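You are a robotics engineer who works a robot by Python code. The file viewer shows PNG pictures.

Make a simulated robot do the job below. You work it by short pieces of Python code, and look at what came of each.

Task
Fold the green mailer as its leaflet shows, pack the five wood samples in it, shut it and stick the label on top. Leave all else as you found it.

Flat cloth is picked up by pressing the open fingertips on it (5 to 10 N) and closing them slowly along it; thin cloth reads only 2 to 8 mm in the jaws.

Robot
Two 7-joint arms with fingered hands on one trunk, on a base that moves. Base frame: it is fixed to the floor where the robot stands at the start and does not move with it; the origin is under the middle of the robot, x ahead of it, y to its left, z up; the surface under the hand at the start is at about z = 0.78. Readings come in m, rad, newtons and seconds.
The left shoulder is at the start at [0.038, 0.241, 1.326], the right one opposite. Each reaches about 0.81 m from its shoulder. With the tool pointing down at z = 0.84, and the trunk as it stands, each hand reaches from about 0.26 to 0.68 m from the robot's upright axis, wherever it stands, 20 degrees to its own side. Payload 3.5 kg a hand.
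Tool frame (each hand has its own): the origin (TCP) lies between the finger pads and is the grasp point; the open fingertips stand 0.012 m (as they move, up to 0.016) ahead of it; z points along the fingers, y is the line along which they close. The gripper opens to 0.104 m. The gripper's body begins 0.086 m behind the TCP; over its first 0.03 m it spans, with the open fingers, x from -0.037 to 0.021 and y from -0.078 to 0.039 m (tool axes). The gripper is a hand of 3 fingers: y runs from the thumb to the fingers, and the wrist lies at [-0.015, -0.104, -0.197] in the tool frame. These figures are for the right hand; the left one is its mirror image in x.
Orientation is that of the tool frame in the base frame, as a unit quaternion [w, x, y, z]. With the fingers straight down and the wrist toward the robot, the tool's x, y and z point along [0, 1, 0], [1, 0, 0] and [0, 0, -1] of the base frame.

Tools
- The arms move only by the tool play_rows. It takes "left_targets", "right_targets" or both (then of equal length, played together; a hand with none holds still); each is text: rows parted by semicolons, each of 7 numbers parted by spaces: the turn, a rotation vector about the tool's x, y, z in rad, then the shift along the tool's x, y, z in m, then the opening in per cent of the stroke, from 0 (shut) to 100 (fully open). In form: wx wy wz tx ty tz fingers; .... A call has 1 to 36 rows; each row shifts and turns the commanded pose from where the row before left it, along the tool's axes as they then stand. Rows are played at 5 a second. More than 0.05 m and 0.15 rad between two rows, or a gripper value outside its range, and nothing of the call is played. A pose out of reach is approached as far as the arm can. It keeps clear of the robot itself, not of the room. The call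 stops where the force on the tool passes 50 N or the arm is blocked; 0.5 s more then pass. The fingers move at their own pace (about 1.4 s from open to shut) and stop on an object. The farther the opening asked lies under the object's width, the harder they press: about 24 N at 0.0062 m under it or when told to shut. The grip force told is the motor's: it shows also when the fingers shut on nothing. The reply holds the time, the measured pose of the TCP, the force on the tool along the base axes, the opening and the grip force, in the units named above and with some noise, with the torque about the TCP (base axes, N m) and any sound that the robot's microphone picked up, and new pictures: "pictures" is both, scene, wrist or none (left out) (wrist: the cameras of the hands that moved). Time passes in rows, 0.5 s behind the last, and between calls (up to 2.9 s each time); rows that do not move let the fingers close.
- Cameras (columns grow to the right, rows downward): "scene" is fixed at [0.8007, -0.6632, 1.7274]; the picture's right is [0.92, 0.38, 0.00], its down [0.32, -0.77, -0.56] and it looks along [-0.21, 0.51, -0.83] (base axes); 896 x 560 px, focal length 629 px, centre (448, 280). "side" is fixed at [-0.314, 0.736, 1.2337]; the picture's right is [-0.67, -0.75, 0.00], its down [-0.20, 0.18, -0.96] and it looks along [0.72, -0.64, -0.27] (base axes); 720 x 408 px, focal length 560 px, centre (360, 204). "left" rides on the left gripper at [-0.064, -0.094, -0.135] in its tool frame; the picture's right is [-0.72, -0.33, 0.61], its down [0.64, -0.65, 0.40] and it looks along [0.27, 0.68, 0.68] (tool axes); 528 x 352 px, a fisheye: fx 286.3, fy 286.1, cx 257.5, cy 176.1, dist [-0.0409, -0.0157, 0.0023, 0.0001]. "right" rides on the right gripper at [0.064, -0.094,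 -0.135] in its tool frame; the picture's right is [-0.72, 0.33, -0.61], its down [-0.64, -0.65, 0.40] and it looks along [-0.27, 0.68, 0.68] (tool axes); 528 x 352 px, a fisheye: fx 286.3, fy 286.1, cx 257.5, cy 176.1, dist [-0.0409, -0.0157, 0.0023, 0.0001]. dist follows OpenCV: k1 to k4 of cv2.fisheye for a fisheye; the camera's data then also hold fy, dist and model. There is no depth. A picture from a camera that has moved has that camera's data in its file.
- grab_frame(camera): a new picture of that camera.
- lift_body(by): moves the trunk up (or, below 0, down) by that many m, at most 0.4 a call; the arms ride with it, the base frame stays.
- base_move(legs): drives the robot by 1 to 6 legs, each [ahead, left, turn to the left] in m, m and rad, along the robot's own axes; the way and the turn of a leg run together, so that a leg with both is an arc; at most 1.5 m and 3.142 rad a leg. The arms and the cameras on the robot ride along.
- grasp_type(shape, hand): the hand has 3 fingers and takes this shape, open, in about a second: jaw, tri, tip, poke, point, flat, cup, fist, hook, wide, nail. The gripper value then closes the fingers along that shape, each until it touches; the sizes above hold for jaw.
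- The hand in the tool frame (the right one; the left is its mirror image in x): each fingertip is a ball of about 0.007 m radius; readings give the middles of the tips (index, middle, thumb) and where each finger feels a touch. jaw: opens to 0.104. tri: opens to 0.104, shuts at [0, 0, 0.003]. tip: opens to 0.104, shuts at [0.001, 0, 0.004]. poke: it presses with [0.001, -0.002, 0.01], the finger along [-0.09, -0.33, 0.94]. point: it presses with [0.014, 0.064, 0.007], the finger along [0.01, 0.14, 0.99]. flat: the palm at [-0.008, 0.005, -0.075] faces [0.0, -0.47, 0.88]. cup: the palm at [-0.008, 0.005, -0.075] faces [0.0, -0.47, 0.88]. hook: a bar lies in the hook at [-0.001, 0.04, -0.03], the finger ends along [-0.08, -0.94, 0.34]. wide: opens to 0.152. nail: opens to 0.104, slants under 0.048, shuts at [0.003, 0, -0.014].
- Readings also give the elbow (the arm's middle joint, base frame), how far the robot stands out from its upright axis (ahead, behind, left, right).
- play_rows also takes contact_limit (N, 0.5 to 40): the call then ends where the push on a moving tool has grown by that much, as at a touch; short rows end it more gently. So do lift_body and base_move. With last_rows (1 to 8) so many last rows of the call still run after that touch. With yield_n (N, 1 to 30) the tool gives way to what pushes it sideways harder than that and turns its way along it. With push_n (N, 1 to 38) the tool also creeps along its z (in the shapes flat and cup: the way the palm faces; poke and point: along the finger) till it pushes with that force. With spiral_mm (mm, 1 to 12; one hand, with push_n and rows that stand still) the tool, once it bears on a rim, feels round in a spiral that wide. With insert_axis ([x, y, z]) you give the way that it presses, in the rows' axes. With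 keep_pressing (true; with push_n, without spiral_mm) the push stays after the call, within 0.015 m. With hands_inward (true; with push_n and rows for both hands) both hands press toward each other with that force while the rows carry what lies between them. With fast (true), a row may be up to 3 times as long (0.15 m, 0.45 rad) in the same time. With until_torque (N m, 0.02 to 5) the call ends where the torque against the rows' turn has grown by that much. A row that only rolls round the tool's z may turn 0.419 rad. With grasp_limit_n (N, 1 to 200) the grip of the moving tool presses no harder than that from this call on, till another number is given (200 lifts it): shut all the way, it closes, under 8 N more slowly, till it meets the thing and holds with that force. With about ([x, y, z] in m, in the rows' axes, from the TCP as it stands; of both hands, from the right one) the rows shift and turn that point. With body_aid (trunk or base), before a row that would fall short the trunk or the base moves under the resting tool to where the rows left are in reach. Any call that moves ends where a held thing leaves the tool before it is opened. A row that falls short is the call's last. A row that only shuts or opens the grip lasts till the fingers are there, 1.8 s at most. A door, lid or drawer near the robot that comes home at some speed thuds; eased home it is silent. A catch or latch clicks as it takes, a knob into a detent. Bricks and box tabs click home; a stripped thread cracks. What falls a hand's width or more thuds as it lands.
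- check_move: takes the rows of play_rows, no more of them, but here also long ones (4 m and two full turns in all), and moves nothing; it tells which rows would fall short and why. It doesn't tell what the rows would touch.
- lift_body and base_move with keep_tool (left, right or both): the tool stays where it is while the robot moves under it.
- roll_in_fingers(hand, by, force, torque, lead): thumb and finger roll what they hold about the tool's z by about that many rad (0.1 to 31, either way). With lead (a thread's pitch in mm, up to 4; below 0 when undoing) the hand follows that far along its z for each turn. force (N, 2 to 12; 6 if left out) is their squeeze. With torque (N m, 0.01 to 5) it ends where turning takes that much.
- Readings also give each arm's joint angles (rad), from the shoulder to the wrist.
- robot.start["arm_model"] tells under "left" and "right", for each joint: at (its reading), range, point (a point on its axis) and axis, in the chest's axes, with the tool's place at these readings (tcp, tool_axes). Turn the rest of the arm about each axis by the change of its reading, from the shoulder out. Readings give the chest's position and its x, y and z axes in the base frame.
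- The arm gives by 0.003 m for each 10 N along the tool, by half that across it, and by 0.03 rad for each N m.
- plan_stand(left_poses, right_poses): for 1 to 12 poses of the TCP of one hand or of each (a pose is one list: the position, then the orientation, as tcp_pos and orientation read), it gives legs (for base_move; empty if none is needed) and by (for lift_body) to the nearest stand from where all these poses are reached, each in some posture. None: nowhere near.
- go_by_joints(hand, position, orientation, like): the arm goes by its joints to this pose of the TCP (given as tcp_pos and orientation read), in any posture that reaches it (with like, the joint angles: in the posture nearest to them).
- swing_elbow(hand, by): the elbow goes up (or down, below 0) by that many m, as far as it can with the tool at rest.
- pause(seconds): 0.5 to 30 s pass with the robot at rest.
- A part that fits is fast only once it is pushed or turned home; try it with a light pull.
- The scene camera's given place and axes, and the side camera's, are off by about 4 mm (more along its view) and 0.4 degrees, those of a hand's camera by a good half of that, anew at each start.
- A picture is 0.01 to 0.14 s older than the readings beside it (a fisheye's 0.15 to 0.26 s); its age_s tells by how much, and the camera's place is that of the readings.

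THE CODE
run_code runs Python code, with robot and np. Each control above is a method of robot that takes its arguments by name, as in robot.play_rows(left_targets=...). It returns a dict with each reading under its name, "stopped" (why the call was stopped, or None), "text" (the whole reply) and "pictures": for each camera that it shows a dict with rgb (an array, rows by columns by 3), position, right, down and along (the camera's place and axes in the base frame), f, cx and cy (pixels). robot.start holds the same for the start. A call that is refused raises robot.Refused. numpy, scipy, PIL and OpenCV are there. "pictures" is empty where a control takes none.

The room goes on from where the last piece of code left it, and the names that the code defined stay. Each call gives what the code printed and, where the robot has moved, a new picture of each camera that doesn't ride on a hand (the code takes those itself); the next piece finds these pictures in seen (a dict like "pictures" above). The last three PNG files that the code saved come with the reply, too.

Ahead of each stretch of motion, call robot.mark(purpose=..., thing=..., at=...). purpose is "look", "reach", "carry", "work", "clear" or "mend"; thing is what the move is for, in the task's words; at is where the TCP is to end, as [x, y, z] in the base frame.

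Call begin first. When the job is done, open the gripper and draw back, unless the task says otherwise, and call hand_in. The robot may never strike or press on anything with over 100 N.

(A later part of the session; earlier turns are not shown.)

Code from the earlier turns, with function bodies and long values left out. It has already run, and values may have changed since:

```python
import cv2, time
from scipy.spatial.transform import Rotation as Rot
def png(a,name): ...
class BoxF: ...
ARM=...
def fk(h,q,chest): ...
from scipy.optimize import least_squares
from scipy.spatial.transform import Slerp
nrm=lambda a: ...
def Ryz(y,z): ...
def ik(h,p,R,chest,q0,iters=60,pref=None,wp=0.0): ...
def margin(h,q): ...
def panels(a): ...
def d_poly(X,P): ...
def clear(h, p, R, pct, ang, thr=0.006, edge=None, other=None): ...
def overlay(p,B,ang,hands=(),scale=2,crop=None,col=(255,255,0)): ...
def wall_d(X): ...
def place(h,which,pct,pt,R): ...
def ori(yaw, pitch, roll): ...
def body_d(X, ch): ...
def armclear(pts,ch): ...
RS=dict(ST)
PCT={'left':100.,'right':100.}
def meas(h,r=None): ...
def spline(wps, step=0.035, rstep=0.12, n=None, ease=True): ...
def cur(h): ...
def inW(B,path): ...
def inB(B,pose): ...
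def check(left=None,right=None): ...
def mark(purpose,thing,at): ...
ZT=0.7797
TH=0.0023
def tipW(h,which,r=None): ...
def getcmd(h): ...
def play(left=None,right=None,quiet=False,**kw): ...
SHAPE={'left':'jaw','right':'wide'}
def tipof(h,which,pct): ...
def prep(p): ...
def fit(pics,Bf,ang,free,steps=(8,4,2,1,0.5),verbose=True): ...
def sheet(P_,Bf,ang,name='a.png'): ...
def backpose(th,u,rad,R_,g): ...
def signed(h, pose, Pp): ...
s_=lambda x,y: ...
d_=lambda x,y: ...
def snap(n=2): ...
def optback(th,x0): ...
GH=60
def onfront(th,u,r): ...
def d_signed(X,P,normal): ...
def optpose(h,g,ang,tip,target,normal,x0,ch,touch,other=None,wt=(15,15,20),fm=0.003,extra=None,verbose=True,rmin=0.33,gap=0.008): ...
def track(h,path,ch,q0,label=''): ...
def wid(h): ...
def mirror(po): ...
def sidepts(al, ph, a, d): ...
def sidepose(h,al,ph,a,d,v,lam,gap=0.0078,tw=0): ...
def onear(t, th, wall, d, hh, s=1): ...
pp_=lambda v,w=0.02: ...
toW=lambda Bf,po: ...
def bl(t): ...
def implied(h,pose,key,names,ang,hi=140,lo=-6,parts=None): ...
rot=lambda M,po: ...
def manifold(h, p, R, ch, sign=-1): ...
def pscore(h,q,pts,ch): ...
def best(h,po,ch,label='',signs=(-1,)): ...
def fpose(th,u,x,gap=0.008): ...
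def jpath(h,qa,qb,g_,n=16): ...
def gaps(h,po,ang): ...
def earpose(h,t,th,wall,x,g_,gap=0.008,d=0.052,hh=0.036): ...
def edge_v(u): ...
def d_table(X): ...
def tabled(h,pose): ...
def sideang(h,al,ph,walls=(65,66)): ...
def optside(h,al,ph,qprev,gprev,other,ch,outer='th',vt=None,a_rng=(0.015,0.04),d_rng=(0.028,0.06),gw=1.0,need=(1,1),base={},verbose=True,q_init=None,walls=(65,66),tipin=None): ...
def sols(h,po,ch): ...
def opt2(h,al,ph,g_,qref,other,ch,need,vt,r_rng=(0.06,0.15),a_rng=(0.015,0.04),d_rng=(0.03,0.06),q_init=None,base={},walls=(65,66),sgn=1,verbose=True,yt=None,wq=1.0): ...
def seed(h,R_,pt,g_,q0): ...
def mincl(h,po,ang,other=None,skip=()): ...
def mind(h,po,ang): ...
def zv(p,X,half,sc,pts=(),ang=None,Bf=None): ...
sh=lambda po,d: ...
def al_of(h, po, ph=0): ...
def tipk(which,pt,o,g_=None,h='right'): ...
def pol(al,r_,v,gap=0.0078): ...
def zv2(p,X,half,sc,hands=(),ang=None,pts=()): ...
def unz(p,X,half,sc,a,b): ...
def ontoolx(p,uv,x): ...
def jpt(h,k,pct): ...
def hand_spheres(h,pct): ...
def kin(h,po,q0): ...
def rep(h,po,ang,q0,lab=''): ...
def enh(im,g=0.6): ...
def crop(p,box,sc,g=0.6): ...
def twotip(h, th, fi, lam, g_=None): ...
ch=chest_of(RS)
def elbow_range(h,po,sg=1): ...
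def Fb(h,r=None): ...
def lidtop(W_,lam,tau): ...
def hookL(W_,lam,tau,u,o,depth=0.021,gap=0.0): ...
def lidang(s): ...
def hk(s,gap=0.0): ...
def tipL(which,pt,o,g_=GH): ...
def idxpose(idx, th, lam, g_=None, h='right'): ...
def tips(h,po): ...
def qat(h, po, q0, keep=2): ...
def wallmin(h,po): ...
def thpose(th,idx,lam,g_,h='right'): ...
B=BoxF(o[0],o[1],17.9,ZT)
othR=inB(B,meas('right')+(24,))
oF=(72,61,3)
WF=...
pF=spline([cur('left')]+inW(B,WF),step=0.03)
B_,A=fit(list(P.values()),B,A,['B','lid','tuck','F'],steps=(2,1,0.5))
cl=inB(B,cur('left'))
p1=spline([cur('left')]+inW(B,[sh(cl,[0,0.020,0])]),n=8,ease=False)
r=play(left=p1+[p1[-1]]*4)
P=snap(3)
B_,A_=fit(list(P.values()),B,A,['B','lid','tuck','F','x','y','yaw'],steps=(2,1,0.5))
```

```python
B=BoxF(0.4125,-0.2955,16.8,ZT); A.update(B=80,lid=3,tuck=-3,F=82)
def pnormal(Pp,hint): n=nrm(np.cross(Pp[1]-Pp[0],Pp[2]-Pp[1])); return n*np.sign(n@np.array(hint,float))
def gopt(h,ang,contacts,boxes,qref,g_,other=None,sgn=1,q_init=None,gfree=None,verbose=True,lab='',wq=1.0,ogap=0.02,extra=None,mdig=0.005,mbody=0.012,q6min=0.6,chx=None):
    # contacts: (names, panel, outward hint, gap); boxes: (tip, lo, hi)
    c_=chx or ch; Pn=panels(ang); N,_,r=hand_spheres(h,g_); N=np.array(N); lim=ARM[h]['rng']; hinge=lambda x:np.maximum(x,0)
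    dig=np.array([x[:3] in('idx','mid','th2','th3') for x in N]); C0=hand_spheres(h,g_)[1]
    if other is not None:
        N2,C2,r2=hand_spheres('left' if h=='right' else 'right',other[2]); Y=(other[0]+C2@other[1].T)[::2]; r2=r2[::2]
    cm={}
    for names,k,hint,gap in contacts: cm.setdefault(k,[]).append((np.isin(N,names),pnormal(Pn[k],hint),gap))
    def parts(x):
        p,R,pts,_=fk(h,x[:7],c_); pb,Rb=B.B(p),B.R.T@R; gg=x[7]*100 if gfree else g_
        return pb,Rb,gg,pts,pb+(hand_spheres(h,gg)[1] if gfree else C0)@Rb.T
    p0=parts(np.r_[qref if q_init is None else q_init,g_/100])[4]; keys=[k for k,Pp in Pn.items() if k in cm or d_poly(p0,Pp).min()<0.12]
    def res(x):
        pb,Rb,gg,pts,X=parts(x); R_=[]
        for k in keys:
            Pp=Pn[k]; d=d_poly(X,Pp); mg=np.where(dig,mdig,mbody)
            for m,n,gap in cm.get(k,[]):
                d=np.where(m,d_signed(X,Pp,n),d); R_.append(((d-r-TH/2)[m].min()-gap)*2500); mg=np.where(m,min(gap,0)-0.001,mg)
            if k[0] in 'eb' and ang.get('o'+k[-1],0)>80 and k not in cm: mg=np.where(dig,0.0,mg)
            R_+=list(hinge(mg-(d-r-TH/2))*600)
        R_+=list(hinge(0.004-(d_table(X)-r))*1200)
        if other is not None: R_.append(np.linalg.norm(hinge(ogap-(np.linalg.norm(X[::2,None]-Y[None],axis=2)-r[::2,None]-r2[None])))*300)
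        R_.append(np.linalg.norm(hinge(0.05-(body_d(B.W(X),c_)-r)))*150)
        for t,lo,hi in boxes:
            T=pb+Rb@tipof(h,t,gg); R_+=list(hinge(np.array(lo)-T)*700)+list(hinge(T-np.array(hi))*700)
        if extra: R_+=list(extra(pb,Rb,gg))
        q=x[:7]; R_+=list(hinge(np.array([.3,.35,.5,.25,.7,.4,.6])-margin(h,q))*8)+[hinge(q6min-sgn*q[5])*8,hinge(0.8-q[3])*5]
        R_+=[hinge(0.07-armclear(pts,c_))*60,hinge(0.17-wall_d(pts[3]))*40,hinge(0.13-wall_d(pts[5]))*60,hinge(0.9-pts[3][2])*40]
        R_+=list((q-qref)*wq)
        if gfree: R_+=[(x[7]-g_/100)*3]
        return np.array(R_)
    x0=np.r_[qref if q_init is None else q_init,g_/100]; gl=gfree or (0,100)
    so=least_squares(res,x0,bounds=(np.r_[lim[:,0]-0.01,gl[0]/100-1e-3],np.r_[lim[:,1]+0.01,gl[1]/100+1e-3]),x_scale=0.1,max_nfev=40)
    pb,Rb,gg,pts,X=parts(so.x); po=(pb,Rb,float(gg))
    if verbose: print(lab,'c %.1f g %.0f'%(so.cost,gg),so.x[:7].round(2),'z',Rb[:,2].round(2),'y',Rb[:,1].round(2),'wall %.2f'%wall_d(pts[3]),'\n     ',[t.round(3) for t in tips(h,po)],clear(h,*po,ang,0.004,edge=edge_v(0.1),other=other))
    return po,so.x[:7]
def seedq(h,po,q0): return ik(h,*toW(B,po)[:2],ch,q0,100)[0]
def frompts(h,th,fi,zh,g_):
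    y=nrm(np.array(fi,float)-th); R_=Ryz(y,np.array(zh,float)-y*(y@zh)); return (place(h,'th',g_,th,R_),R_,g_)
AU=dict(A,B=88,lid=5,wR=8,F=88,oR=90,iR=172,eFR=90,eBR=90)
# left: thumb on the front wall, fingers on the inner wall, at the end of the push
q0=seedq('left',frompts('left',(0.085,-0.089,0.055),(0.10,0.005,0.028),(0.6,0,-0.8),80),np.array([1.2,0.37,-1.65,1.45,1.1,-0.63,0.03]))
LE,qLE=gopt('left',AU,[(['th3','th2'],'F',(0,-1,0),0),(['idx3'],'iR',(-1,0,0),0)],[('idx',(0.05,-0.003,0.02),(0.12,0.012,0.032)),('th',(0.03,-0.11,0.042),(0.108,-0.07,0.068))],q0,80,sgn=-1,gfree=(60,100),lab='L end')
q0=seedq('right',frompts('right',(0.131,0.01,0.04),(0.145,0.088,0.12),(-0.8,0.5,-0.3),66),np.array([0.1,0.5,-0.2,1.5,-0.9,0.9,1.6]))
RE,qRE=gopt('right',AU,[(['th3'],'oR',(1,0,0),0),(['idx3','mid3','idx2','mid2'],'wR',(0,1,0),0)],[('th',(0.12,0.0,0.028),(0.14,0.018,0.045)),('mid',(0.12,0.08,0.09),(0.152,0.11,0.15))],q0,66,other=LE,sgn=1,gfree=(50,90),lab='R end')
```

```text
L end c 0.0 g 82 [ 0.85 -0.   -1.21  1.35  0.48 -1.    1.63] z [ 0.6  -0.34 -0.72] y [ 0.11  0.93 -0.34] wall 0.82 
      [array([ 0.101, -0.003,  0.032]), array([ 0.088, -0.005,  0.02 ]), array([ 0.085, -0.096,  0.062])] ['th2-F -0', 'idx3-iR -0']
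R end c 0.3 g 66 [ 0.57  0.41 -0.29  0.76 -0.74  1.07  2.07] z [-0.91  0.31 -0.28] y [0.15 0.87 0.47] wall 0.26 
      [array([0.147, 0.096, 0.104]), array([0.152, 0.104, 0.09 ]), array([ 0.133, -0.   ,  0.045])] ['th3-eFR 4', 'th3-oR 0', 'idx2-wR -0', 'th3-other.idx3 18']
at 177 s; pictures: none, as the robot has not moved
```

```python
GL=82
othR=inB(B,meas('right')+(24,)); AJ=dict(A,oR=91,iR=137,F=82,eFR=92,eBR=92)
print([B.B(tipW('right',k)).round(4) for k in('idx','mid','th')])
LH,qLH=gopt('left',AJ,[(['th3','th2'],'F',(0,-1,0),0.002),(['idx3'],'iR',(-1,0,1),0)],[('idx',(0.04,0.004,0.036),(0.12,0.014,0.046)),('th',(0.0,-0.11,0.05),(0.108,-0.07,0.07))],qLE,GL,other=othR,sgn=-1,lab='L hand-over',ogap=0.016)
LM,qLM=gopt('left',dict(AU,iR=152),[(['th3','th2'],'F',(0,-1,0),0),(['idx3'],'iR',(-1,0,1),0)],[('idx',(0.05,0.0,0.028),(0.12,0.012,0.036)),('th',(0.03,-0.11,0.045),(0.108,-0.07,0.068))],(qLE+qLH)/2,GL,sgn=-1,lab='L mid')
LE,qLE=gopt('left',dict(AU,iR=180),[(['th3','th2'],'F',(0,-1,0),0),(['idx3'],'iR',(-1,0,0),0)],[('idx',(0.05,0.0,0.02),(0.12,0.012,0.029)),('th',(0.03,-0.11,0.042),(0.108,-0.07,0.068))],qLE,GL,sgn=-1,lab='L end')
RE,qRE=gopt('right',AU,[(['th3'],'oR',(1,0,0),0),(['idx3','mid3','idx2','mid2'],'wR',(0,1,0),0)],[('th',(0.12,0.0,0.028),(0.14,0.012,0.042)),('idx',(0.12,0.08,0.098),(0.136,0.11,0.12))],qRE,66,other=LE,sgn=1,gfree=(50,90),lab='R end',ogap=0.012)
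```

```text
[array([ 0.0787, -0.04  ,  0.0507]), array([ 0.0824, -0.0259,  0.0575]), array([ 0.1259, -0.041 ,  0.0443])]
L hand-over c 16.7 g 82 [ 0.85  0.02 -1.29  1.52  0.26 -1.23  1.84] z [ 0.55 -0.17 -0.82] y [-0.03  0.97 -0.23] wall 0.83 
      [array([ 0.072, -0.003,  0.048]), array([ 0.058, -0.005,  0.037]), array([ 0.069, -0.101,  0.067])] ['th3-F 1', 'idx3-iR 0', 'idx3-other.mid3 12']
L mid c 0.0 g 82 [ 0.85  0.02 -1.25  1.43  0.37 -1.11  1.73] z [ 0.57 -0.26 -0.78] y [ 0.03  0.96 -0.29] wall 0.83 
      [array([0.082, 0.001, 0.036]), array([ 0.069, -0.001,  0.025]), array([ 0.073, -0.094,  0.061])] ['th3-F 0', 'idx3-iR -0']
L end c 2.5 g 82 [ 0.84 -0.03 -1.19  1.32  0.5  -0.98  1.69] z [ 0.65 -0.34 -0.68] y [ 0.06  0.91 -0.4 ] wall 0.82 
      [array([ 0.108, -0.003,  0.03 ]), array([ 0.096, -0.006,  0.018]), array([ 0.097, -0.095,  0.066])] ['th3-F -0', 'idx3-iR 0']
R end c 3.4 g 64 [ 0.71  0.38 -0.34  0.51 -0.77  1.23  2.05] z [-0.93  0.22 -0.29] y [0.07 0.89 0.45] wall 0.27 
      [array([0.137, 0.096, 0.097]), array([0.142, 0.104, 0.082]), array([ 0.132, -0.   ,  0.042])] ['th3-eFR 3', 'th3-oR -0', 'idx2-wR 0', 'th3-other.idx3 12']
at 177 s; pictures: none, as the robot has not moved
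```

```python
GL=92
LH,qLH=gopt('left',AJ,[(['th3','th2'],'F',(0,-1,0),0.002),(['idx3'],'iR',(-1,0,1),0)],[('idx',(0.04,0.004,0.036),(0.12,0.014,0.046)),('th',(0.0,-0.11,0.05),(0.108,-0.07,0.07))],qLH,GL,other=othR,sgn=-1,lab='L hand-over',ogap=0.016)
LM,qLM=gopt('left',dict(AU,iR=155),[(['th3','th2'],'F',(0,-1,0),0),(['idx3'],'iR',(-1,0,1),0)],[('idx',(0.05,0.0,0.028),(0.12,0.016,0.034)),('th',(0.03,-0.11,0.045),(0.108,-0.07,0.068))],qLM,GL,sgn=-1,lab='L mid')
LE,qLE=gopt('left',dict(AU,iR=180),[(['th3','th2'],'F',(0,-1,0),0),(['idx3'],'iR',(-1,0,0),0)],[('idx',(0.05,0.0,0.02),(0.12,0.016,0.029)),('th',(0.03,-0.11,0.042),(0.108,-0.07,0.068))],qLE,GL,sgn=-1,lab='L end')
for bx,g0 in [(((0.135,0.07,0.11),(0.146,0.11,0.125)),68),(((0.145,0.07,0.128),(0.158,0.11,0.145)),75)]:
    q0=seedq('right',frompts('right',(0.131,0.01,0.04),(bx[1][0],0.092,bx[0][2]),(-0.75,0.55,-0.35),g0),np.array([0.1,0.5,-0.2,1.5,-0.9,0.9,1.6]))
    RE,qRE=gopt('right',AU,[(['th3'],'oR',(1,0,0),0),(['idx3','mid3','idx2','mid2'],'wR',(0,1,0),0)],[('th',(0.12,0.004,0.028),(0.14,0.016,0.042)),('idx',*bx)],q0,g0,other=LE,sgn=1,gfree=(50,92),lab='R end',ogap=0.01)
```

```text
L hand-over c 0.1 g 92 [ 0.85  0.03 -1.29  1.52  0.26 -1.23  1.84] z [ 0.54 -0.17 -0.82] y [-0.04  0.97 -0.23] wall 0.83 
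      [array([0.067, 0.003, 0.042]), array([0.054, 0.001, 0.032]), array([ 0.066, -0.104,  0.064])] ['th3-F 2', 'idx3-iR 0', 'th2-other.idx1 18']
L mid c 0.0 g 92 [ 0.85  0.02 -1.25  1.42  0.37 -1.09  1.73] z [ 0.57 -0.26 -0.78] y [ 0.04  0.96 -0.29] wall 0.83 
      [array([0.083, 0.007, 0.031]), array([0.07 , 0.005, 0.02 ]), array([ 0.074, -0.098,  0.059])] ['th2-F 0', 'idx3-iR 0']
L end c 0.0 g 92 [ 0.85 -0.03 -1.19  1.31  0.49 -0.98  1.69] z [ 0.65 -0.34 -0.68] y [ 0.06  0.92 -0.39] wall 0.82 
      [array([0.108, 0.005, 0.029]), array([0.096, 0.002, 0.017]), array([ 0.096, -0.096,  0.068])] ['th3-F -0', 'idx3-iR 0']
R end c 1.1 g 69 [ 0.62  0.37 -0.25  0.63 -0.74  1.16  1.97] z [-0.91  0.33 -0.26] y [0.15 0.84 0.53] wall 0.27 
      [array([0.147, 0.099, 0.11 ]), array([0.152, 0.108, 0.096]), array([0.132, 0.004, 0.042])] ['th3-eBR 3', 'th3-oR -0', 'idx2-wR -0', 'wrist-table 4', 'th3-other.idx3 12']
R end c 1.7 g 78 [ 0.49  0.36 -0.18  0.83 -0.69  1.02  1.88] z [-0.85  0.46 -0.26] y [0.22 0.76 0.61] wall 0.27 
      [array([0.159, 0.102, 0.127]), array([0.166, 0.111, 0.114]), array([0.132, 0.004, 0.042])] ['th3-eBR 3', 'th3-oR 0', 'idx2-wR 0', 'wrist-table 4', 'th3-other.idx3 12']
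at 177 s; pictures: none, as the robot has not moved
```

```python
def wtab(pb,Rb,gg):
    X=np.array([pb+Rb@[-0.015,-0.104,-0.197]]); return [max(0.022-(d_table(X)[0]-0.055),0)*800]
RE,qRE=gopt('right',AU,[(['th3'],'oR',(1,0,0),0),(['idx3','mid3','idx2','mid2'],'wR',(0,1,0),0)],[('th',(0.12,0.002,0.035),(0.14,0.016,0.054)),('idx',(0.145,0.07,0.13),(0.157,0.11,0.15))],qRE,76,other=LE,sgn=1,gfree=(50,92),lab='R end',ogap=0.01,extra=wtab)
GR=round(RE[2])
A80=dict(AJ,iR=128)
N,C,r_=hand_spheres('right',GR); X=RE[0]+C@RE[1].T; Pw=panels(AU)['wR']; d=d_poly(X,Pw)-r_; i=d.argmin(); print(N[i],X[i].round(3),Pw.round(3))
```

```text
R end c 4.2 g 76 [ 0.46  0.41 -0.22  0.95 -0.72  0.93  2.02] z [-0.86  0.43 -0.28] y [0.22 0.81 0.54] wall 0.25 
      [array([0.158, 0.104, 0.129]), array([0.165, 0.112, 0.115]), array([0.132, 0.002, 0.055])] ['th3-eBR 3', 'th3-oR 0', 'idx2-wR 0', 'th3-other.idx3 18']
idx2 [0.185 0.075 0.138] [[0.113 0.082 0.079]
 [0.13  0.079 0.083]
 [0.147 0.076 0.097]
 [0.164 0.072 0.12 ]
 [0.178 0.069 0.146]
 [0.178 0.066 0.201]
 [0.113 0.074 0.224]]
at 177 s; pictures: none, as the robot has not moved
```

```python
B=BoxF(0.410,-0.296,16.9,ZT)   # the box springs back a little when the left hand lets off
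othR=sh(inB(B,meas('right')+(24,)),[0,-0.004,0])
LH,qLH=gopt('left',dict(AJ,iR=124),[(['th3','th2'],'F',(0,-1,0),0.004),(['idx3'],'iR',(-1,0,1),0)],[('idx',(0.04,-0.002,0.048),(0.12,0.014,0.056)),('th',(0.0,-0.115,0.05),(0.108,-0.07,0.07))],qLH,GL,other=othR,sgn=-1,lab='L hover',ogap=0.018)
getcmd('left'); cl=inB(B,cur('left'))
mid1=(np.array([0.005,-0.105,0.105]),Slerp([0,1],Rot.from_matrix([cl[1],LH[1]]))(0.45).as_matrix(),78)
WS=[sh(cl,[-0.006,-0.018,0.012]),mid1,sh(LH,[-0.035,-0.008,0.05]),sh(LH,[-0.016,-0.002,0.016]),LH]
pS=spline([cur('left')]+inW(B,WS),step=0.025); print(len(pS))
for po in pS:
    b=inB(B,po); X=po[0]+hand_spheres('left',po[2])[1]@po[1].T; print(b[0].round(3),round(po[2]),mincl('left',b,AJ,othR),'body %.2f'%(body_d(X,ch)-hand_spheres('left',GH)[2]).min())
track('left',pS,ch,RS['left_joint angles']); check(left=pS)
```

```text
L hover c 0.0 g 92 [ 0.86  0.05 -1.29  1.59  0.25 -1.29  1.8 ] z [ 0.5  -0.16 -0.85] y [-0.02  0.98 -0.19] wall 0.84 
      [array([0.056, 0.004, 0.052]), array([0.042, 0.002, 0.042]), array([ 0.052, -0.104,  0.07 ])] ['idx3-iR 0', 'th2-other.idx1 26']
19
[ 0.033 -0.126  0.051] 60 mid3-F 8 other 22 mid3-iR 33 body 0.06
[ 0.031 -0.129  0.058] 61 mid3-F 10 other 23 mid3-iR 38 body 0.05
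[ 0.029 -0.128  0.066] 63 mid3-F 6 other 19 mid3-iR 40 body 0.05
[ 0.025 -0.125  0.074] 65 mid3-F 5 other 15 mid3-iR 45 body 0.05
[ 0.02  -0.121  0.083] 68 mid3-F 10 other 16 mid3-iR 52 body 0.05
[ 0.013 -0.116  0.092] 71 mid3-F 19 other 22 idx3-iR 60 body 0.05
[ 0.008 -0.111  0.1  ] 74 other 23 mid3-F 28 idx3-iR 67 body 0.05
[ 0.005 -0.106  0.105] 77 other 26 idx3-F 35 idx3-iR 72 body 0.06
[ 0.005 -0.101  0.107] 80 other 26 idx3-F 39 idx3-iR 74 body 0.06
[ 0.006 -0.094  0.108] 82 other 23 idx3-F 46 idx3-iR 75 body 0.06
[ 0.008 -0.086  0.109] 84 other 23 th3-F 44 idx3-iR 75 body 0.07
[ 0.01  -0.078  0.11 ] 86 other 26 th3-F 42 idx3-iR 76 body 0.08
[ 0.011 -0.071  0.111] 88 other 31 th3-F 41 idx3-iR 75 body 0.09
[ 0.013 -0.064  0.111] 90 other 37 th3-F 41 idx3-iR 75 body 0.10
[ 0.015 -0.058  0.112] 92 th3-F 41 other 42 idx3-iR 75 body 0.11
[ 0.02  -0.054  0.102] 92 th3-F 31 other 41 idx3-iR 65 body 0.11
[ 0.03  -0.052  0.084] 92 th3-F 15 other 34 idx3-iR 45 body 0.12
[ 0.039 -0.051  0.072] 92 th3-F 8 other 29 idx3-iR 30 body 0.13
[ 0.05  -0.049  0.062] 92 th3-F 4 idx3-iR 15 other 26 body 0.13
 err 0.000 margin 0.47 wall 0.85 body 0.06 elbow z 1.01 q [ 1.08  0.09 -1.55  1.59  0.4  -1.22  2.05]
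every row is in reach
left fingertips at the last pose, as now bent (base frame): [[0.415, -0.353, 0.833], [0.408, -0.34, 0.825], [0.341, -0.371, 0.846]]
at 177 s; pictures: scene, side
```

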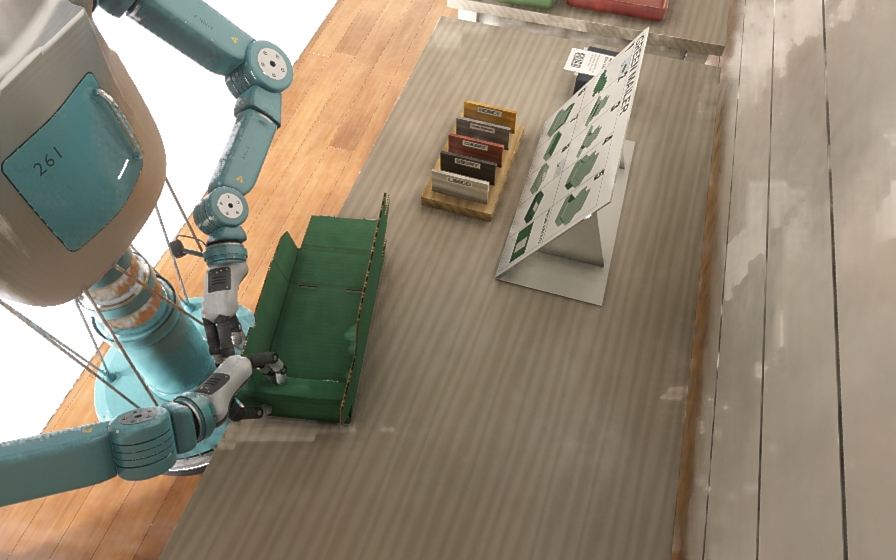

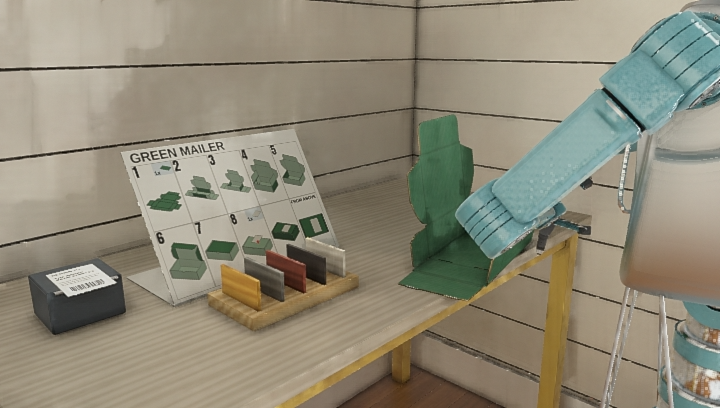

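```python
import inspect, time
print(A, PCT, SHAPE)
P=snap(4) if False else None
```

```text
{'B': 80, 'wR': 6, 'F': 82, 'eFR': 92, 'eBR': 91, 'oR': 92, 'iR': 135, 'lid': 3, 'tuck': -3} {'left': 60.0, 'right': 0} {'left': 'jaw', 'right': 'wide'}
at 177 s; pictures: none, as the robot has not moved
```

```python
P=snap(3)
print(P.keys())
sheet(P,B,A)
```

```text
dict_keys(['left', 'right', 'scene', 'side'])
at 177 s; pictures: a.png
```

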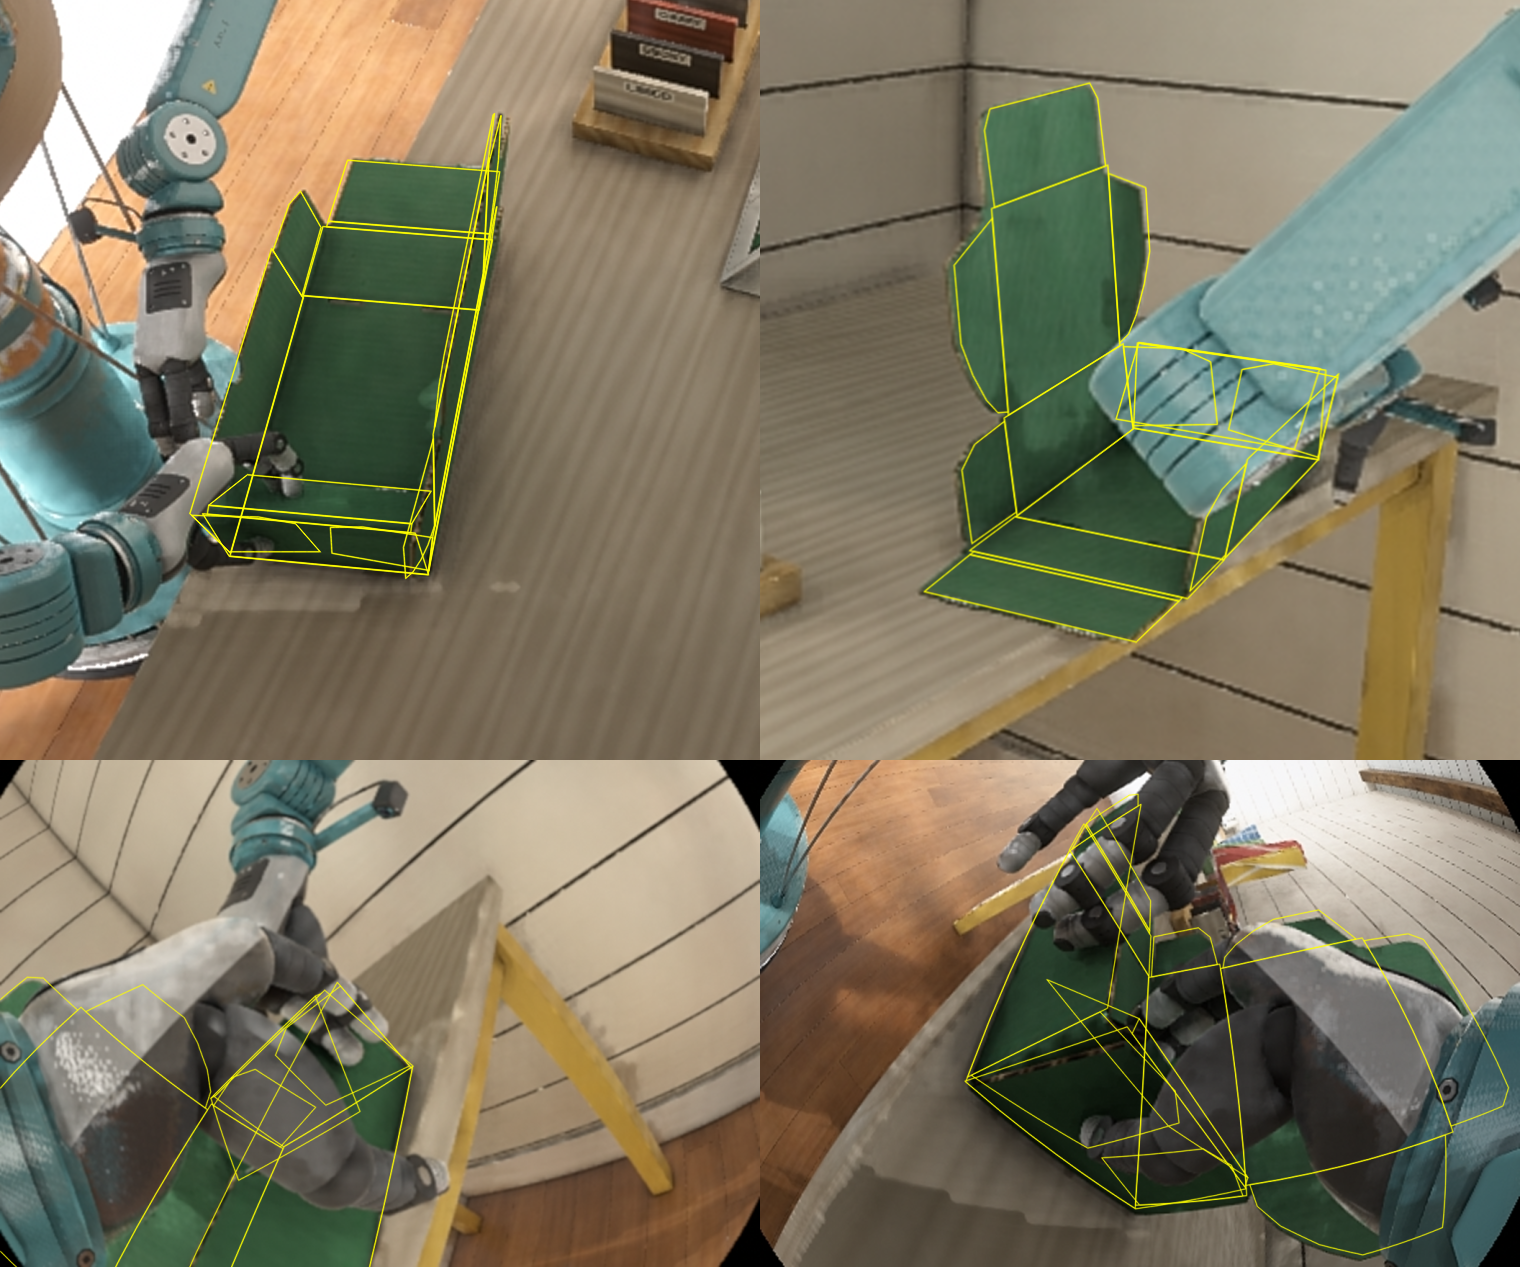

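```python
for n in ['LH','LM','LE','RE']:
    po=globals()[n]; h='left' if n[0]=='L' else 'right'
    print(n,po[0].round(3),po[2],'z',po[1][:,2].round(2),'y',po[1][:,1].round(2),tips(h,po))
for w in WS: print('WS',w[0].round(3),w[2],tips('left',w))
```

```text
LH [ 0.05  -0.049  0.062] 92.0 z [ 0.5  -0.16 -0.85] y [-0.02  0.98 -0.19] [array([0.0557, 0.0038, 0.052 ]), array([0.0416, 0.0024, 0.042 ]), array([ 0.0523, -0.1038,  0.07  ])]
LM [ 0.074 -0.045  0.045] 92.0 z [ 0.57 -0.26 -0.78] y [ 0.04  0.96 -0.29] [array([0.0829, 0.0067, 0.0308]), array([0.0697, 0.0048, 0.0197]), array([ 0.0736, -0.0984,  0.0587])]
LE [ 0.098 -0.045  0.048] 92.0 z [ 0.65 -0.34 -0.68] y [ 0.06  0.92 -0.39] [array([0.1077, 0.0053, 0.029 ]), array([0.0958, 0.0019, 0.0168]), array([ 0.0961, -0.0959,  0.068 ])]
RE [0.146 0.055 0.089] 76.00567401714947 z [-0.86  0.43 -0.28] y [0.22 0.81 0.54] [array([0.1583, 0.1036, 0.1289]), array([0.1647, 0.1118, 0.1153]), array([0.1325, 0.0018, 0.0546])]
WS [ 0.031 -0.129  0.055] 60.0 [array([ 0.0662, -0.126 ,  0.0701]), array([ 0.0624, -0.1092,  0.0699]), array([-0.0005, -0.1376,  0.0331])]
WS [ 0.005 -0.105  0.105] 78 [array([ 0.0371, -0.0726,  0.1175]), array([ 0.026 , -0.0611,  0.1107]), array([-0.0214, -0.1422,  0.0888])]
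WS [ 0.015 -0.057  0.112] 92.0 [array([ 0.0207, -0.0042,  0.102 ]), array([ 0.0066, -0.0056,  0.092 ]), array([ 0.0173, -0.1118,  0.12  ])]
WS [ 0.034 -0.051  0.078] 92.0 [array([0.0397, 0.0018, 0.068 ]), array([0.0256, 0.0004, 0.058 ]), array([ 0.0363, -0.1058,  0.086 ])]
WS [ 0.05  -0.049  0.062] 92.0 [array([0.0557, 0.0038, 0.052 ]), array([0.0416, 0.0024, 0.042 ]), array([ 0.0523, -0.1038,  0.07  ])]
at 177 s; pictures: none, as the robot has not moved
```

```python
print(len(pS), np.round(cur('left')[0],3), np.round(pS[0][0],3))
WS2=[inB(B,cur('left')), sh(inB(B,cur('left')),(-0.004,-0.010,0.012))]+[sh(WS[1],(0,-0.002,0.004))]+WS[2:]
pth=spline(WS2,step=0.03,rstep=0.12)
othR=inB(B,meas('right'))+(24,)
sv=SHAPE['right']
for po in pth: print(po[0].round(3),round(po[2]),mincl('left',po,A,othR))
check(left=inW(B,pth))
```

```text
19 [ 0.314 -0.364  0.823] [ 0.299 -0.364  0.831]
[ 0.033 -0.121  0.056] 60 mid3-F 3 other 20 mid3-iR 30
[ 0.029 -0.121  0.065] 62 mid3-F 1 other 18 mid3-iR 35
[ 0.024 -0.12   0.074] 64 mid3-F 3 other 16 mid3-iR 42
[ 0.019 -0.119  0.084] 67 mid3-F 11 other 18 mid3-iR 51
[ 0.014 -0.116  0.093] 69 mid3-F 20 other 23 mid3-iR 60
[ 0.009 -0.113  0.102] 72 other 26 mid3-F 29 idx3-iR 67
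[ 0.006 -0.11   0.107] 76 other 28 mid3-F 35 idx3-iR 72
[ 0.005 -0.106  0.109] 79 other 29 idx3-F 39 idx3-iR 74
[ 0.005 -0.1    0.11 ] 81 other 28 idx3-F 43 idx3-iR 75
[ 0.006 -0.091  0.111] 83 other 25 th3-F 47 idx3-iR 75
[ 0.007 -0.083  0.111] 85 other 25 th3-F 44 idx3-iR 76
[ 0.009 -0.074  0.111] 87 other 28 th3-F 41 idx3-iR 75
[ 0.011 -0.067  0.112] 89 other 33 th3-F 40 idx3-iR 74
[ 0.013 -0.061  0.112] 91 other 38 th3-F 40 idx3-iR 74
[ 0.016 -0.056  0.11 ] 92 th3-F 39 other 40 idx3-iR 71
[ 0.026 -0.053  0.091] 92 th3-F 21 other 34 idx3-iR 51
[ 0.037 -0.051  0.074] 92 th3-F 9 other 27 idx3-iR 31
[ 0.05  -0.049  0.062] 92 th3-F 4 idx3-iR 13 other 22
every row is in reach
left fingertips at the last pose, as now bent (base frame): [[0.415, -0.353, 0.833], [0.409, -0.34, 0.825], [0.341, -0.371, 0.846]]
at 177 s; pictures: scene, side
```

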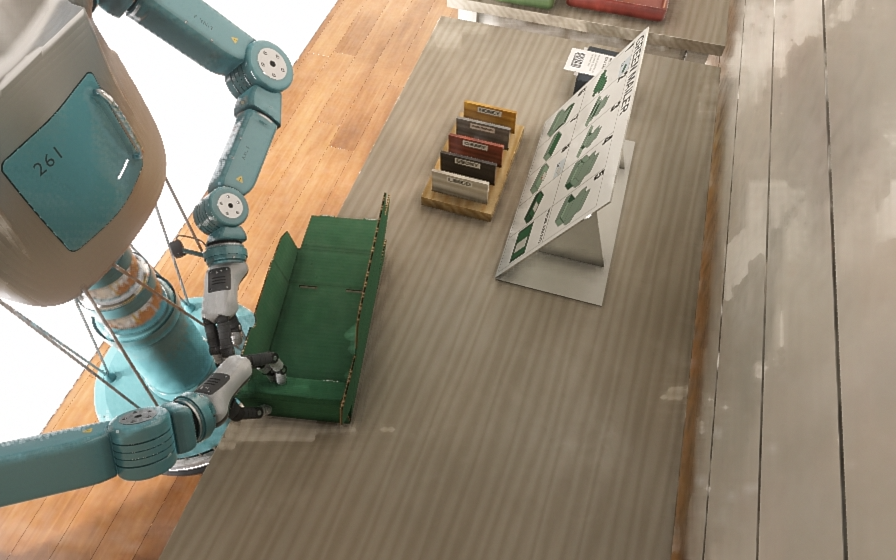

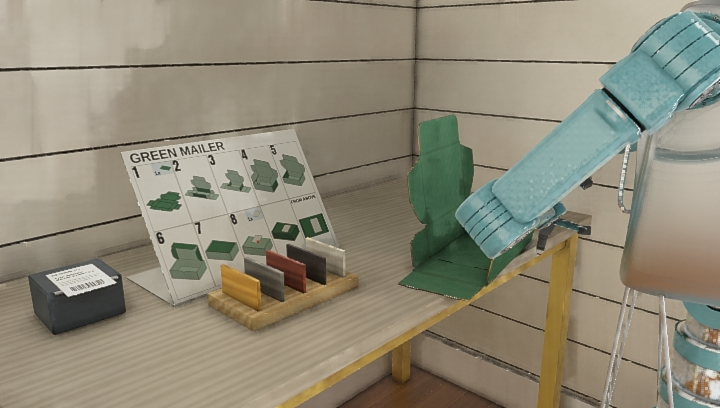

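```python
c0=inB(B,cur('left'))
WS2=[c0, (np.array([0.026,-0.134,0.066]),c0[1],62)]+[sh(WS[1],(0,-0.004,0.003))]+WS[2:]
pth=spline(WS2,step=0.03,rstep=0.12)
for po in pth[:7]: print(po[0].round(3),round(po[2]),mincl('left',po,A,othR))
mark('mend','right inner wall of the mailer',B.W(LH[0]))
r=play(left=inW(B,pth))
print(Fb('left'),Fb('right'))
P=snap(3)
B2,A2=fit(list(P.values()),B,A,['x','y','deg','B','F','oR','lid'] if False else ['B','F','oR','lid'])
sheet(P,B2,A2)
```

```text
[ 0.031 -0.126  0.056] 61 mid3-F 8 other 25 mid3-iR 35
[ 0.026 -0.134  0.066] 62 mid3-F 16 other 32 mid3-iR 47
[ 0.022 -0.133  0.074] 64 mid3-F 16 other 29 mid3-iR 51
[ 0.018 -0.131  0.082] 66 mid3-F 16 other 27 mid3-iR 56
[ 0.014 -0.128  0.09 ] 68 mid3-F 18 other 27 mid3-iR 61
[ 0.01  -0.124  0.097] 71 mid3-F 23 other 30 mid3-iR 66
[ 0.007 -0.118  0.103] 74 mid3-F 28 other 30 idx3-iR 70
t 181.0 stopped: None
  left p [ 0.3773 -0.3585  0.8411] dcmd mm [ 0.  -0.2 -0.2] drot [ 0.    -0.001 -0.005] F [0.3, -0.8, 0.5] T [-0.01, -0.01, -0.01] w 0.0967 0.1
     q [0.646, -0.038, -1.045, 1.592, 0.082, -1.34, 1.546] elbow [0.1231, -0.0489, 0.9638] wall 0.81
  right p [ 0.4029 -0.4104  0.8309] dcmd mm [3.3 2.3 6.1] drot [ 0.009 -0.008  0.001] F [2.8, 1.4, 10.9] T [0.26, -0.03, 0.06] w 0.0332 24.1
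     q [0.733, 0.955, -1.023, 1.676, -1.269, 0.7, 1.578] elbow [0.152, -0.7254, 1.066] wall 0.14
  * right_touch : [[0.006, 0.0227, 0.0068], [-0.008, 0.0239, 0.0113], [-0.0001, -0.0153, 0.0027]]
     rel [array([ 0.6, -5. ,  2.9]), array([ 2.8, -2.3,  7.3]), array([1.4, 4.3, 1. ])]
[0.9 0.1 0.5] [-0.5  3.1 10.9]
fit [ 0.41  -0.296] 16.9 shift mm 0.0 0.0 {'B': 77, 'wR': 6, 'F': 86, 'eFR': 92, 'eBR': 91, 'oR': 90, 'iR': 135, 'lid': 6, 'tuck': -3} cost 5693
at 181 s; pictures: scene, side, a.png
```

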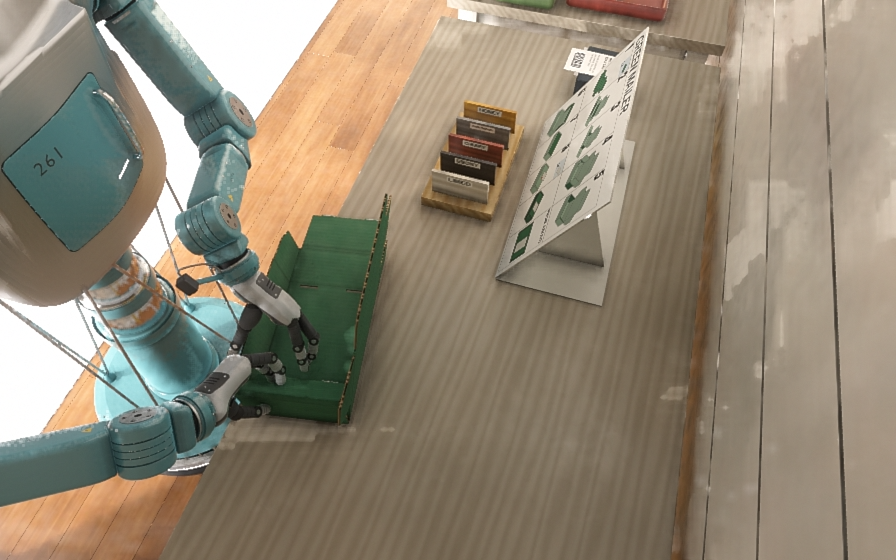

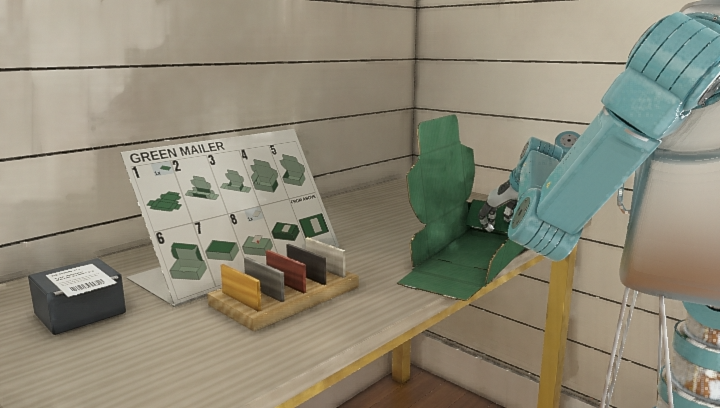

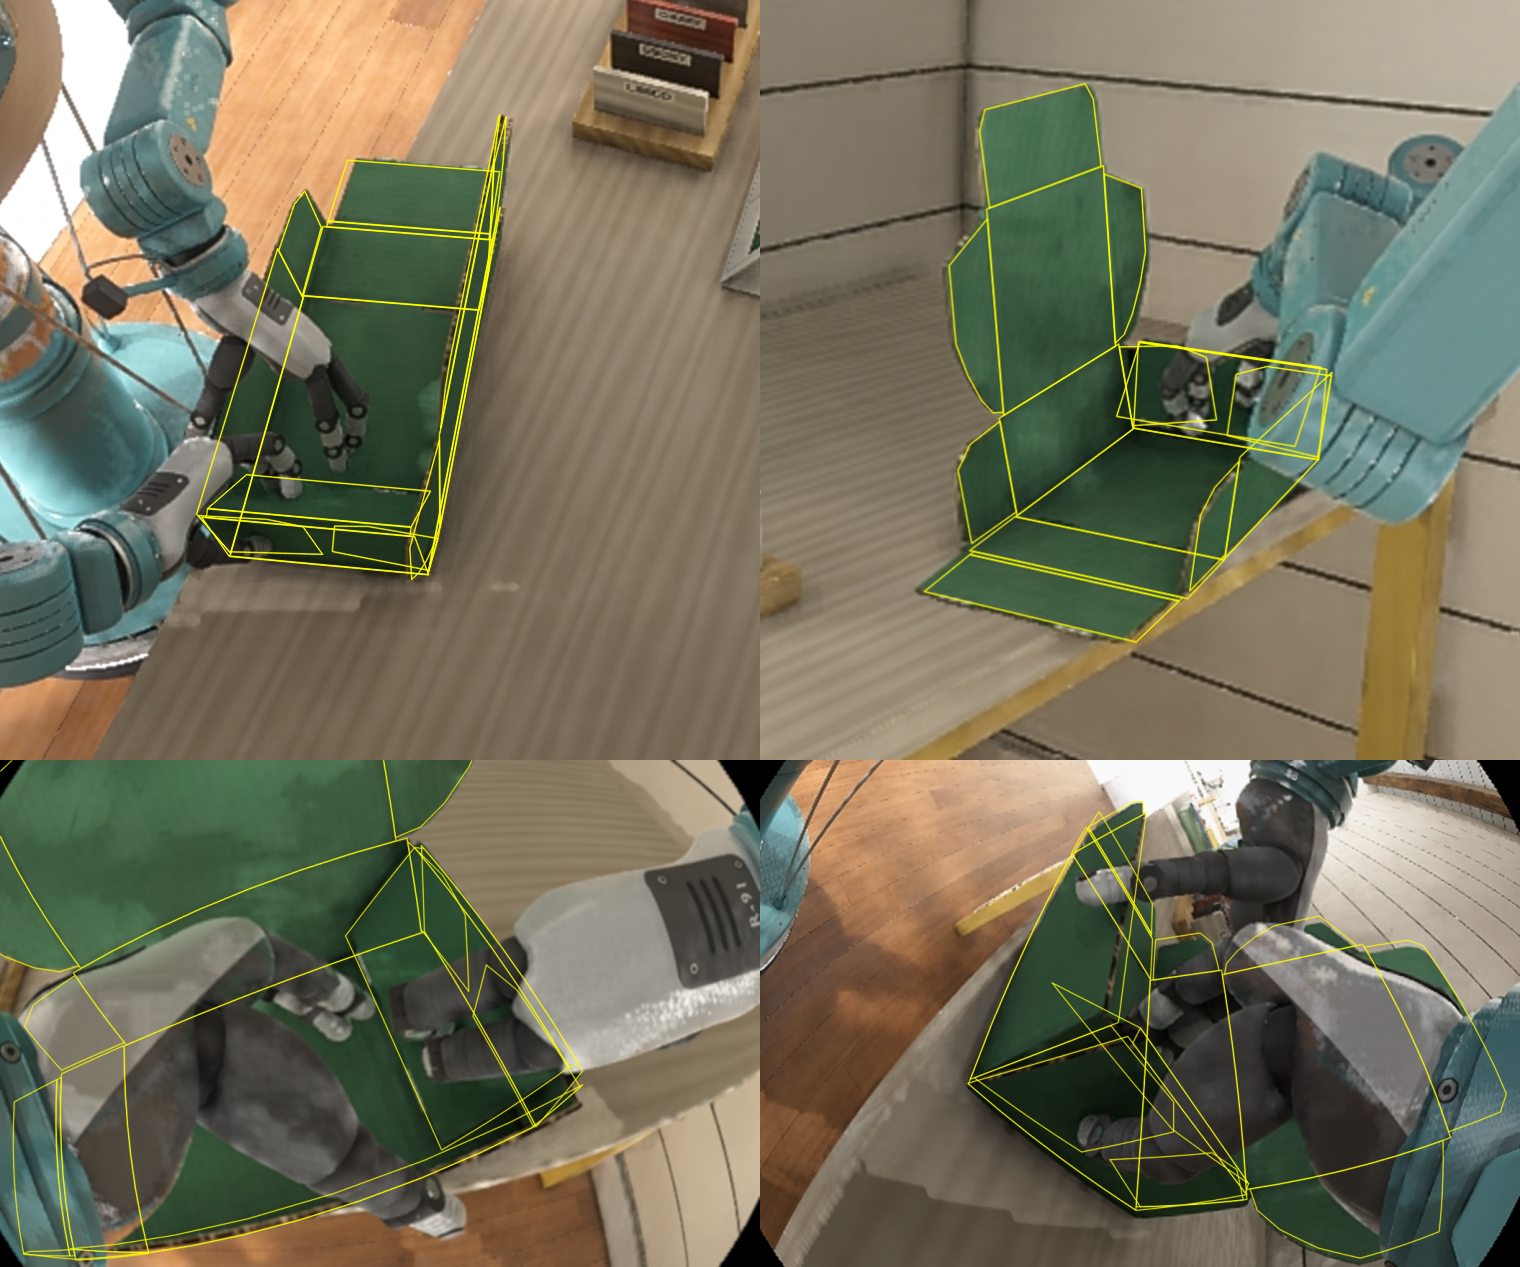

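```python
B2,A2=fit(list(P.values()),B,A,['x','y','yaw','B','F','oR','lid','tuck'],steps=(4,2,1,0.5))
png(np.concatenate([np.concatenate([cv2.resize(enh(P['left']['rgb']),None,fx=2,fy=2,interpolation=cv2.INTER_CUBIC),enh(overlay(P['left'],B2,A2,[],2))],1),
 np.concatenate([cv2.resize(enh(P['right']['rgb']),None,fx=2,fy=2,interpolation=cv2.INTER_CUBIC),enh(overlay(P['right'],B2,A2,[],2))],1)],0),'a.png')
for h in ('left','right'): print(h,[B2.B(tipW(h,k)).round(4) for k in ('idx','mid','th')])
```

```text
fit [ 0.4135 -0.2973] 16.1 shift mm 2.25 3.0 {'B': 79.5, 'wR': 6, 'F': 82, 'eFR': 92, 'eBR': 91, 'oR': 92, 'iR': 135, 'lid': 3.0, 'tuck': -3.5} cost 4857
left [array([0.0542, 0.0027, 0.0504]), array([0.0397, 0.001 , 0.0419]), array([ 0.0525, -0.1073,  0.0698])]
right [array([ 0.0773, -0.0419,  0.052 ]), array([ 0.0818, -0.0272,  0.0573]), array([ 0.1247, -0.0418,  0.0458])]
at 181 s; pictures: none, as the robot has not moved
```

```python
import os; print(os.getcwd(), os.listdir('.')[:20])
im=np.concatenate([np.concatenate([cv2.resize(enh(P['left']['rgb']),None,fx=2,fy=2,interpolation=cv2.INTER_CUBIC),enh(overlay(P['left'],B2,A2,[],2))],1),
 np.concatenate([cv2.resize(enh(P['right']['rgb']),None,fx=2,fy=2,interpolation=cv2.INTER_CUBIC),enh(overlay(P['right'],B2,A2,[],2))],1)],0)
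print(im.shape,im.dtype)
png(cv2.resize(im,None,fx=0.8,fy=0.8,interpolation=cv2.INTER_AREA),'b.png')
```

```text
/workdir/runs/start0 ['o3.png', 'now.json', '.link', 'r.png', '.new', 'a.png', '.mark', 'c.png', 's.png', 'lf_side.png', 'b_scene.png', '.shown', 'b_right.png', 'o1.png', 'l.png', 'lf_scene.png', 'printed.txt', 'b_left.png', 'o2.png', 'pics']
(1408, 2112, 3) uint8
at 181 s; pictures: b.png
```

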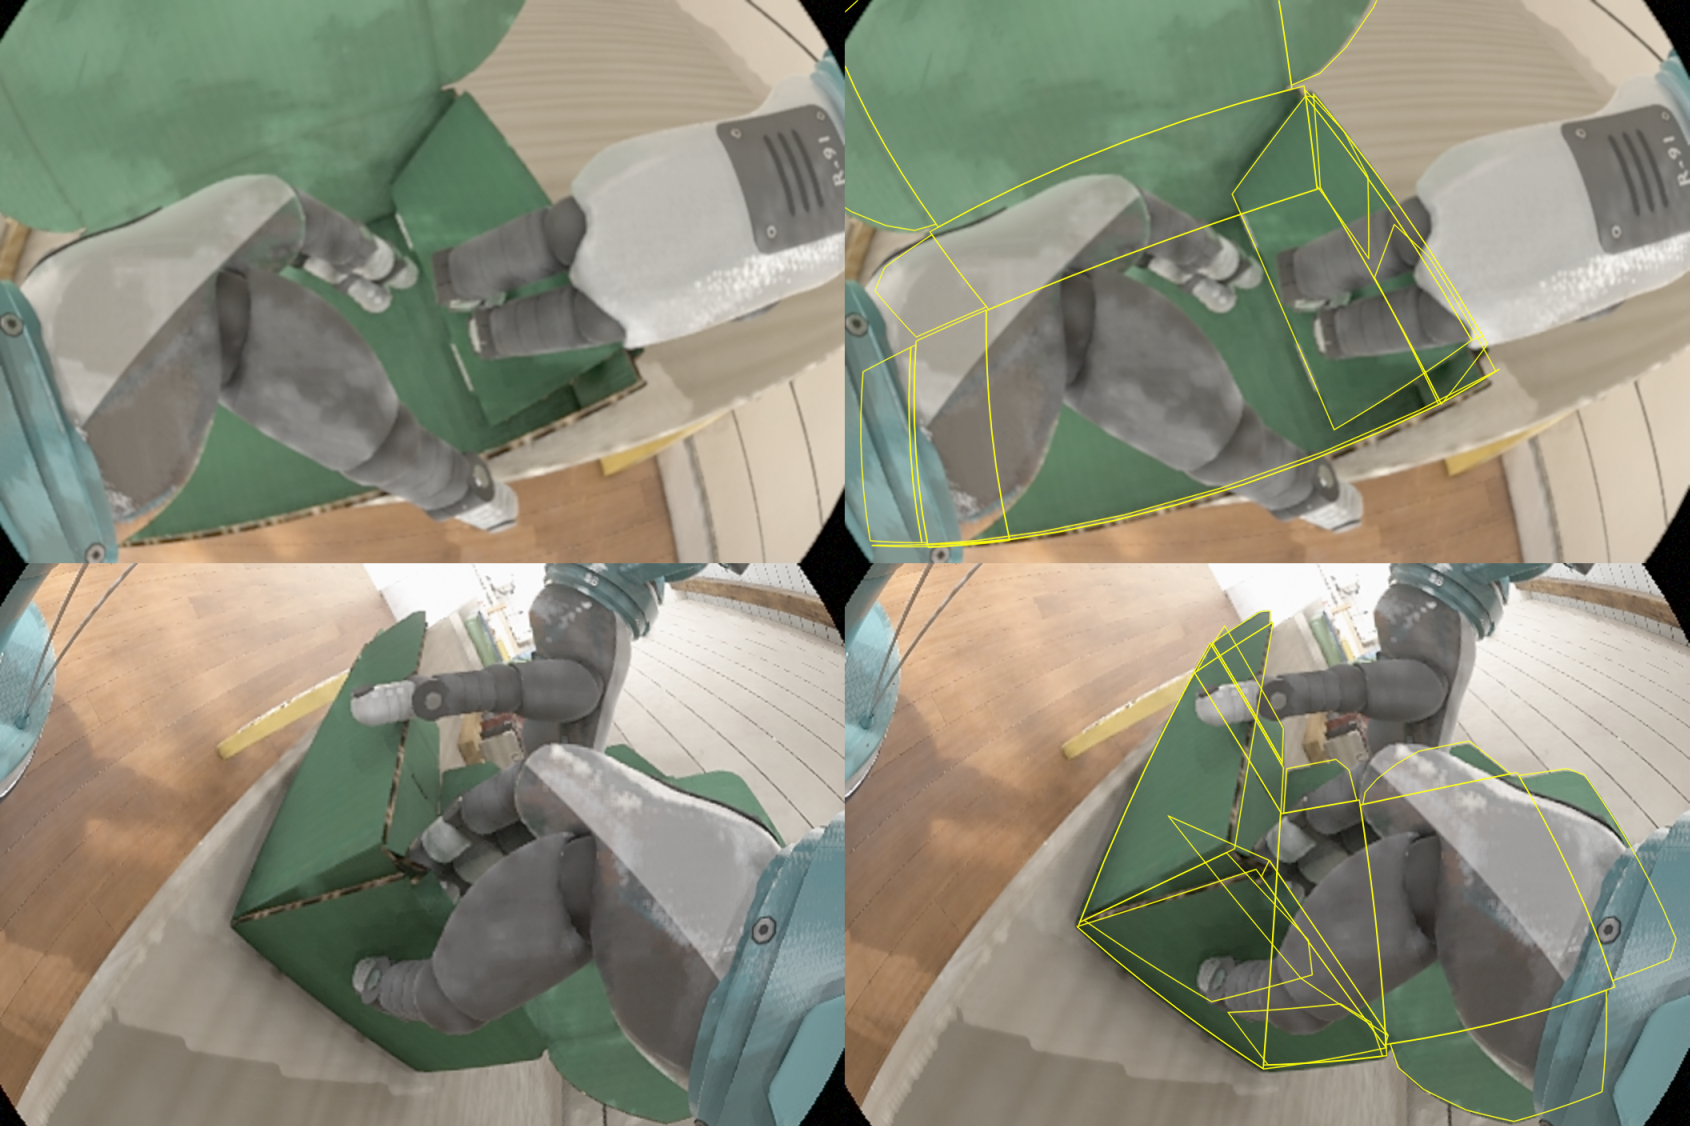

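```python
B=BoxF(0.4122,-0.2978,16.2,ZT); A=dict(A2); A['F']=81
cL=inB(B,cur('left')); cR=inB(B,cur('right'))
print(cL[0],tips('left',cL)); print(cR[0], inB(B,meas('right'))[0])
for F_ in (81,85,88,90):
    for dv in (0,0.005,0.010,0.015,0.02):
        print(F_,dv,mincl('left',sh(cL,(0,dv,0)),dict(A,F=F_),inB(B,meas('right'))+(29,)))
```

```text
[ 0.0484 -0.0504  0.0616] [array([0.0533, 0.0028, 0.052 ]), array([0.0392, 0.0013, 0.042 ]), array([ 0.0512, -0.1048,  0.07  ])]
[ 0.1068 -0.0441  0.0451] [ 0.1055 -0.0403  0.0512]
81 0 th3-F 4 idx3-iR 15 other 23
81 0.005 th3-F -1 idx3-iR 15 other 23
81 0.01 th3-F -5 idx3-iR 15 other 19
81 0.015 th3-F -8 idx3-iR 15 other 16
81 0.02 th3-F -3 other 12 idx3-iR 15
85 0 th3-F 9 idx3-iR 15 other 23
85 0.005 th3-F 4 idx3-iR 15 other 23
85 0.01 th3-F -1 idx3-iR 15 other 19
85 0.015 th3-F -5 idx3-iR 15 other 16
85 0.02 th3-F -8 other 12 idx3-iR 15
88 0 th3-F 13 idx3-iR 15 other 23
88 0.005 th3-F 8 idx3-iR 15 other 23
88 0.01 th3-F 3 idx3-iR 15 other 19
88 0.015 th3-F -2 idx3-iR 15 other 16
88 0.02 th3-F -6 other 12 idx3-iR 15
90 0 idx3-iR 15 th3-F 15 other 23
90 0.005 th3-F 10 idx3-iR 15 other 23
90 0.01 th3-F 5 idx3-iR 15 other 19
90 0.015 th3-F 1 idx3-iR 15 other 16
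90 0.02 th3-F -4 other 12 idx3-iR 15
at 181 s; pictures: none, as the robot has not moved
```

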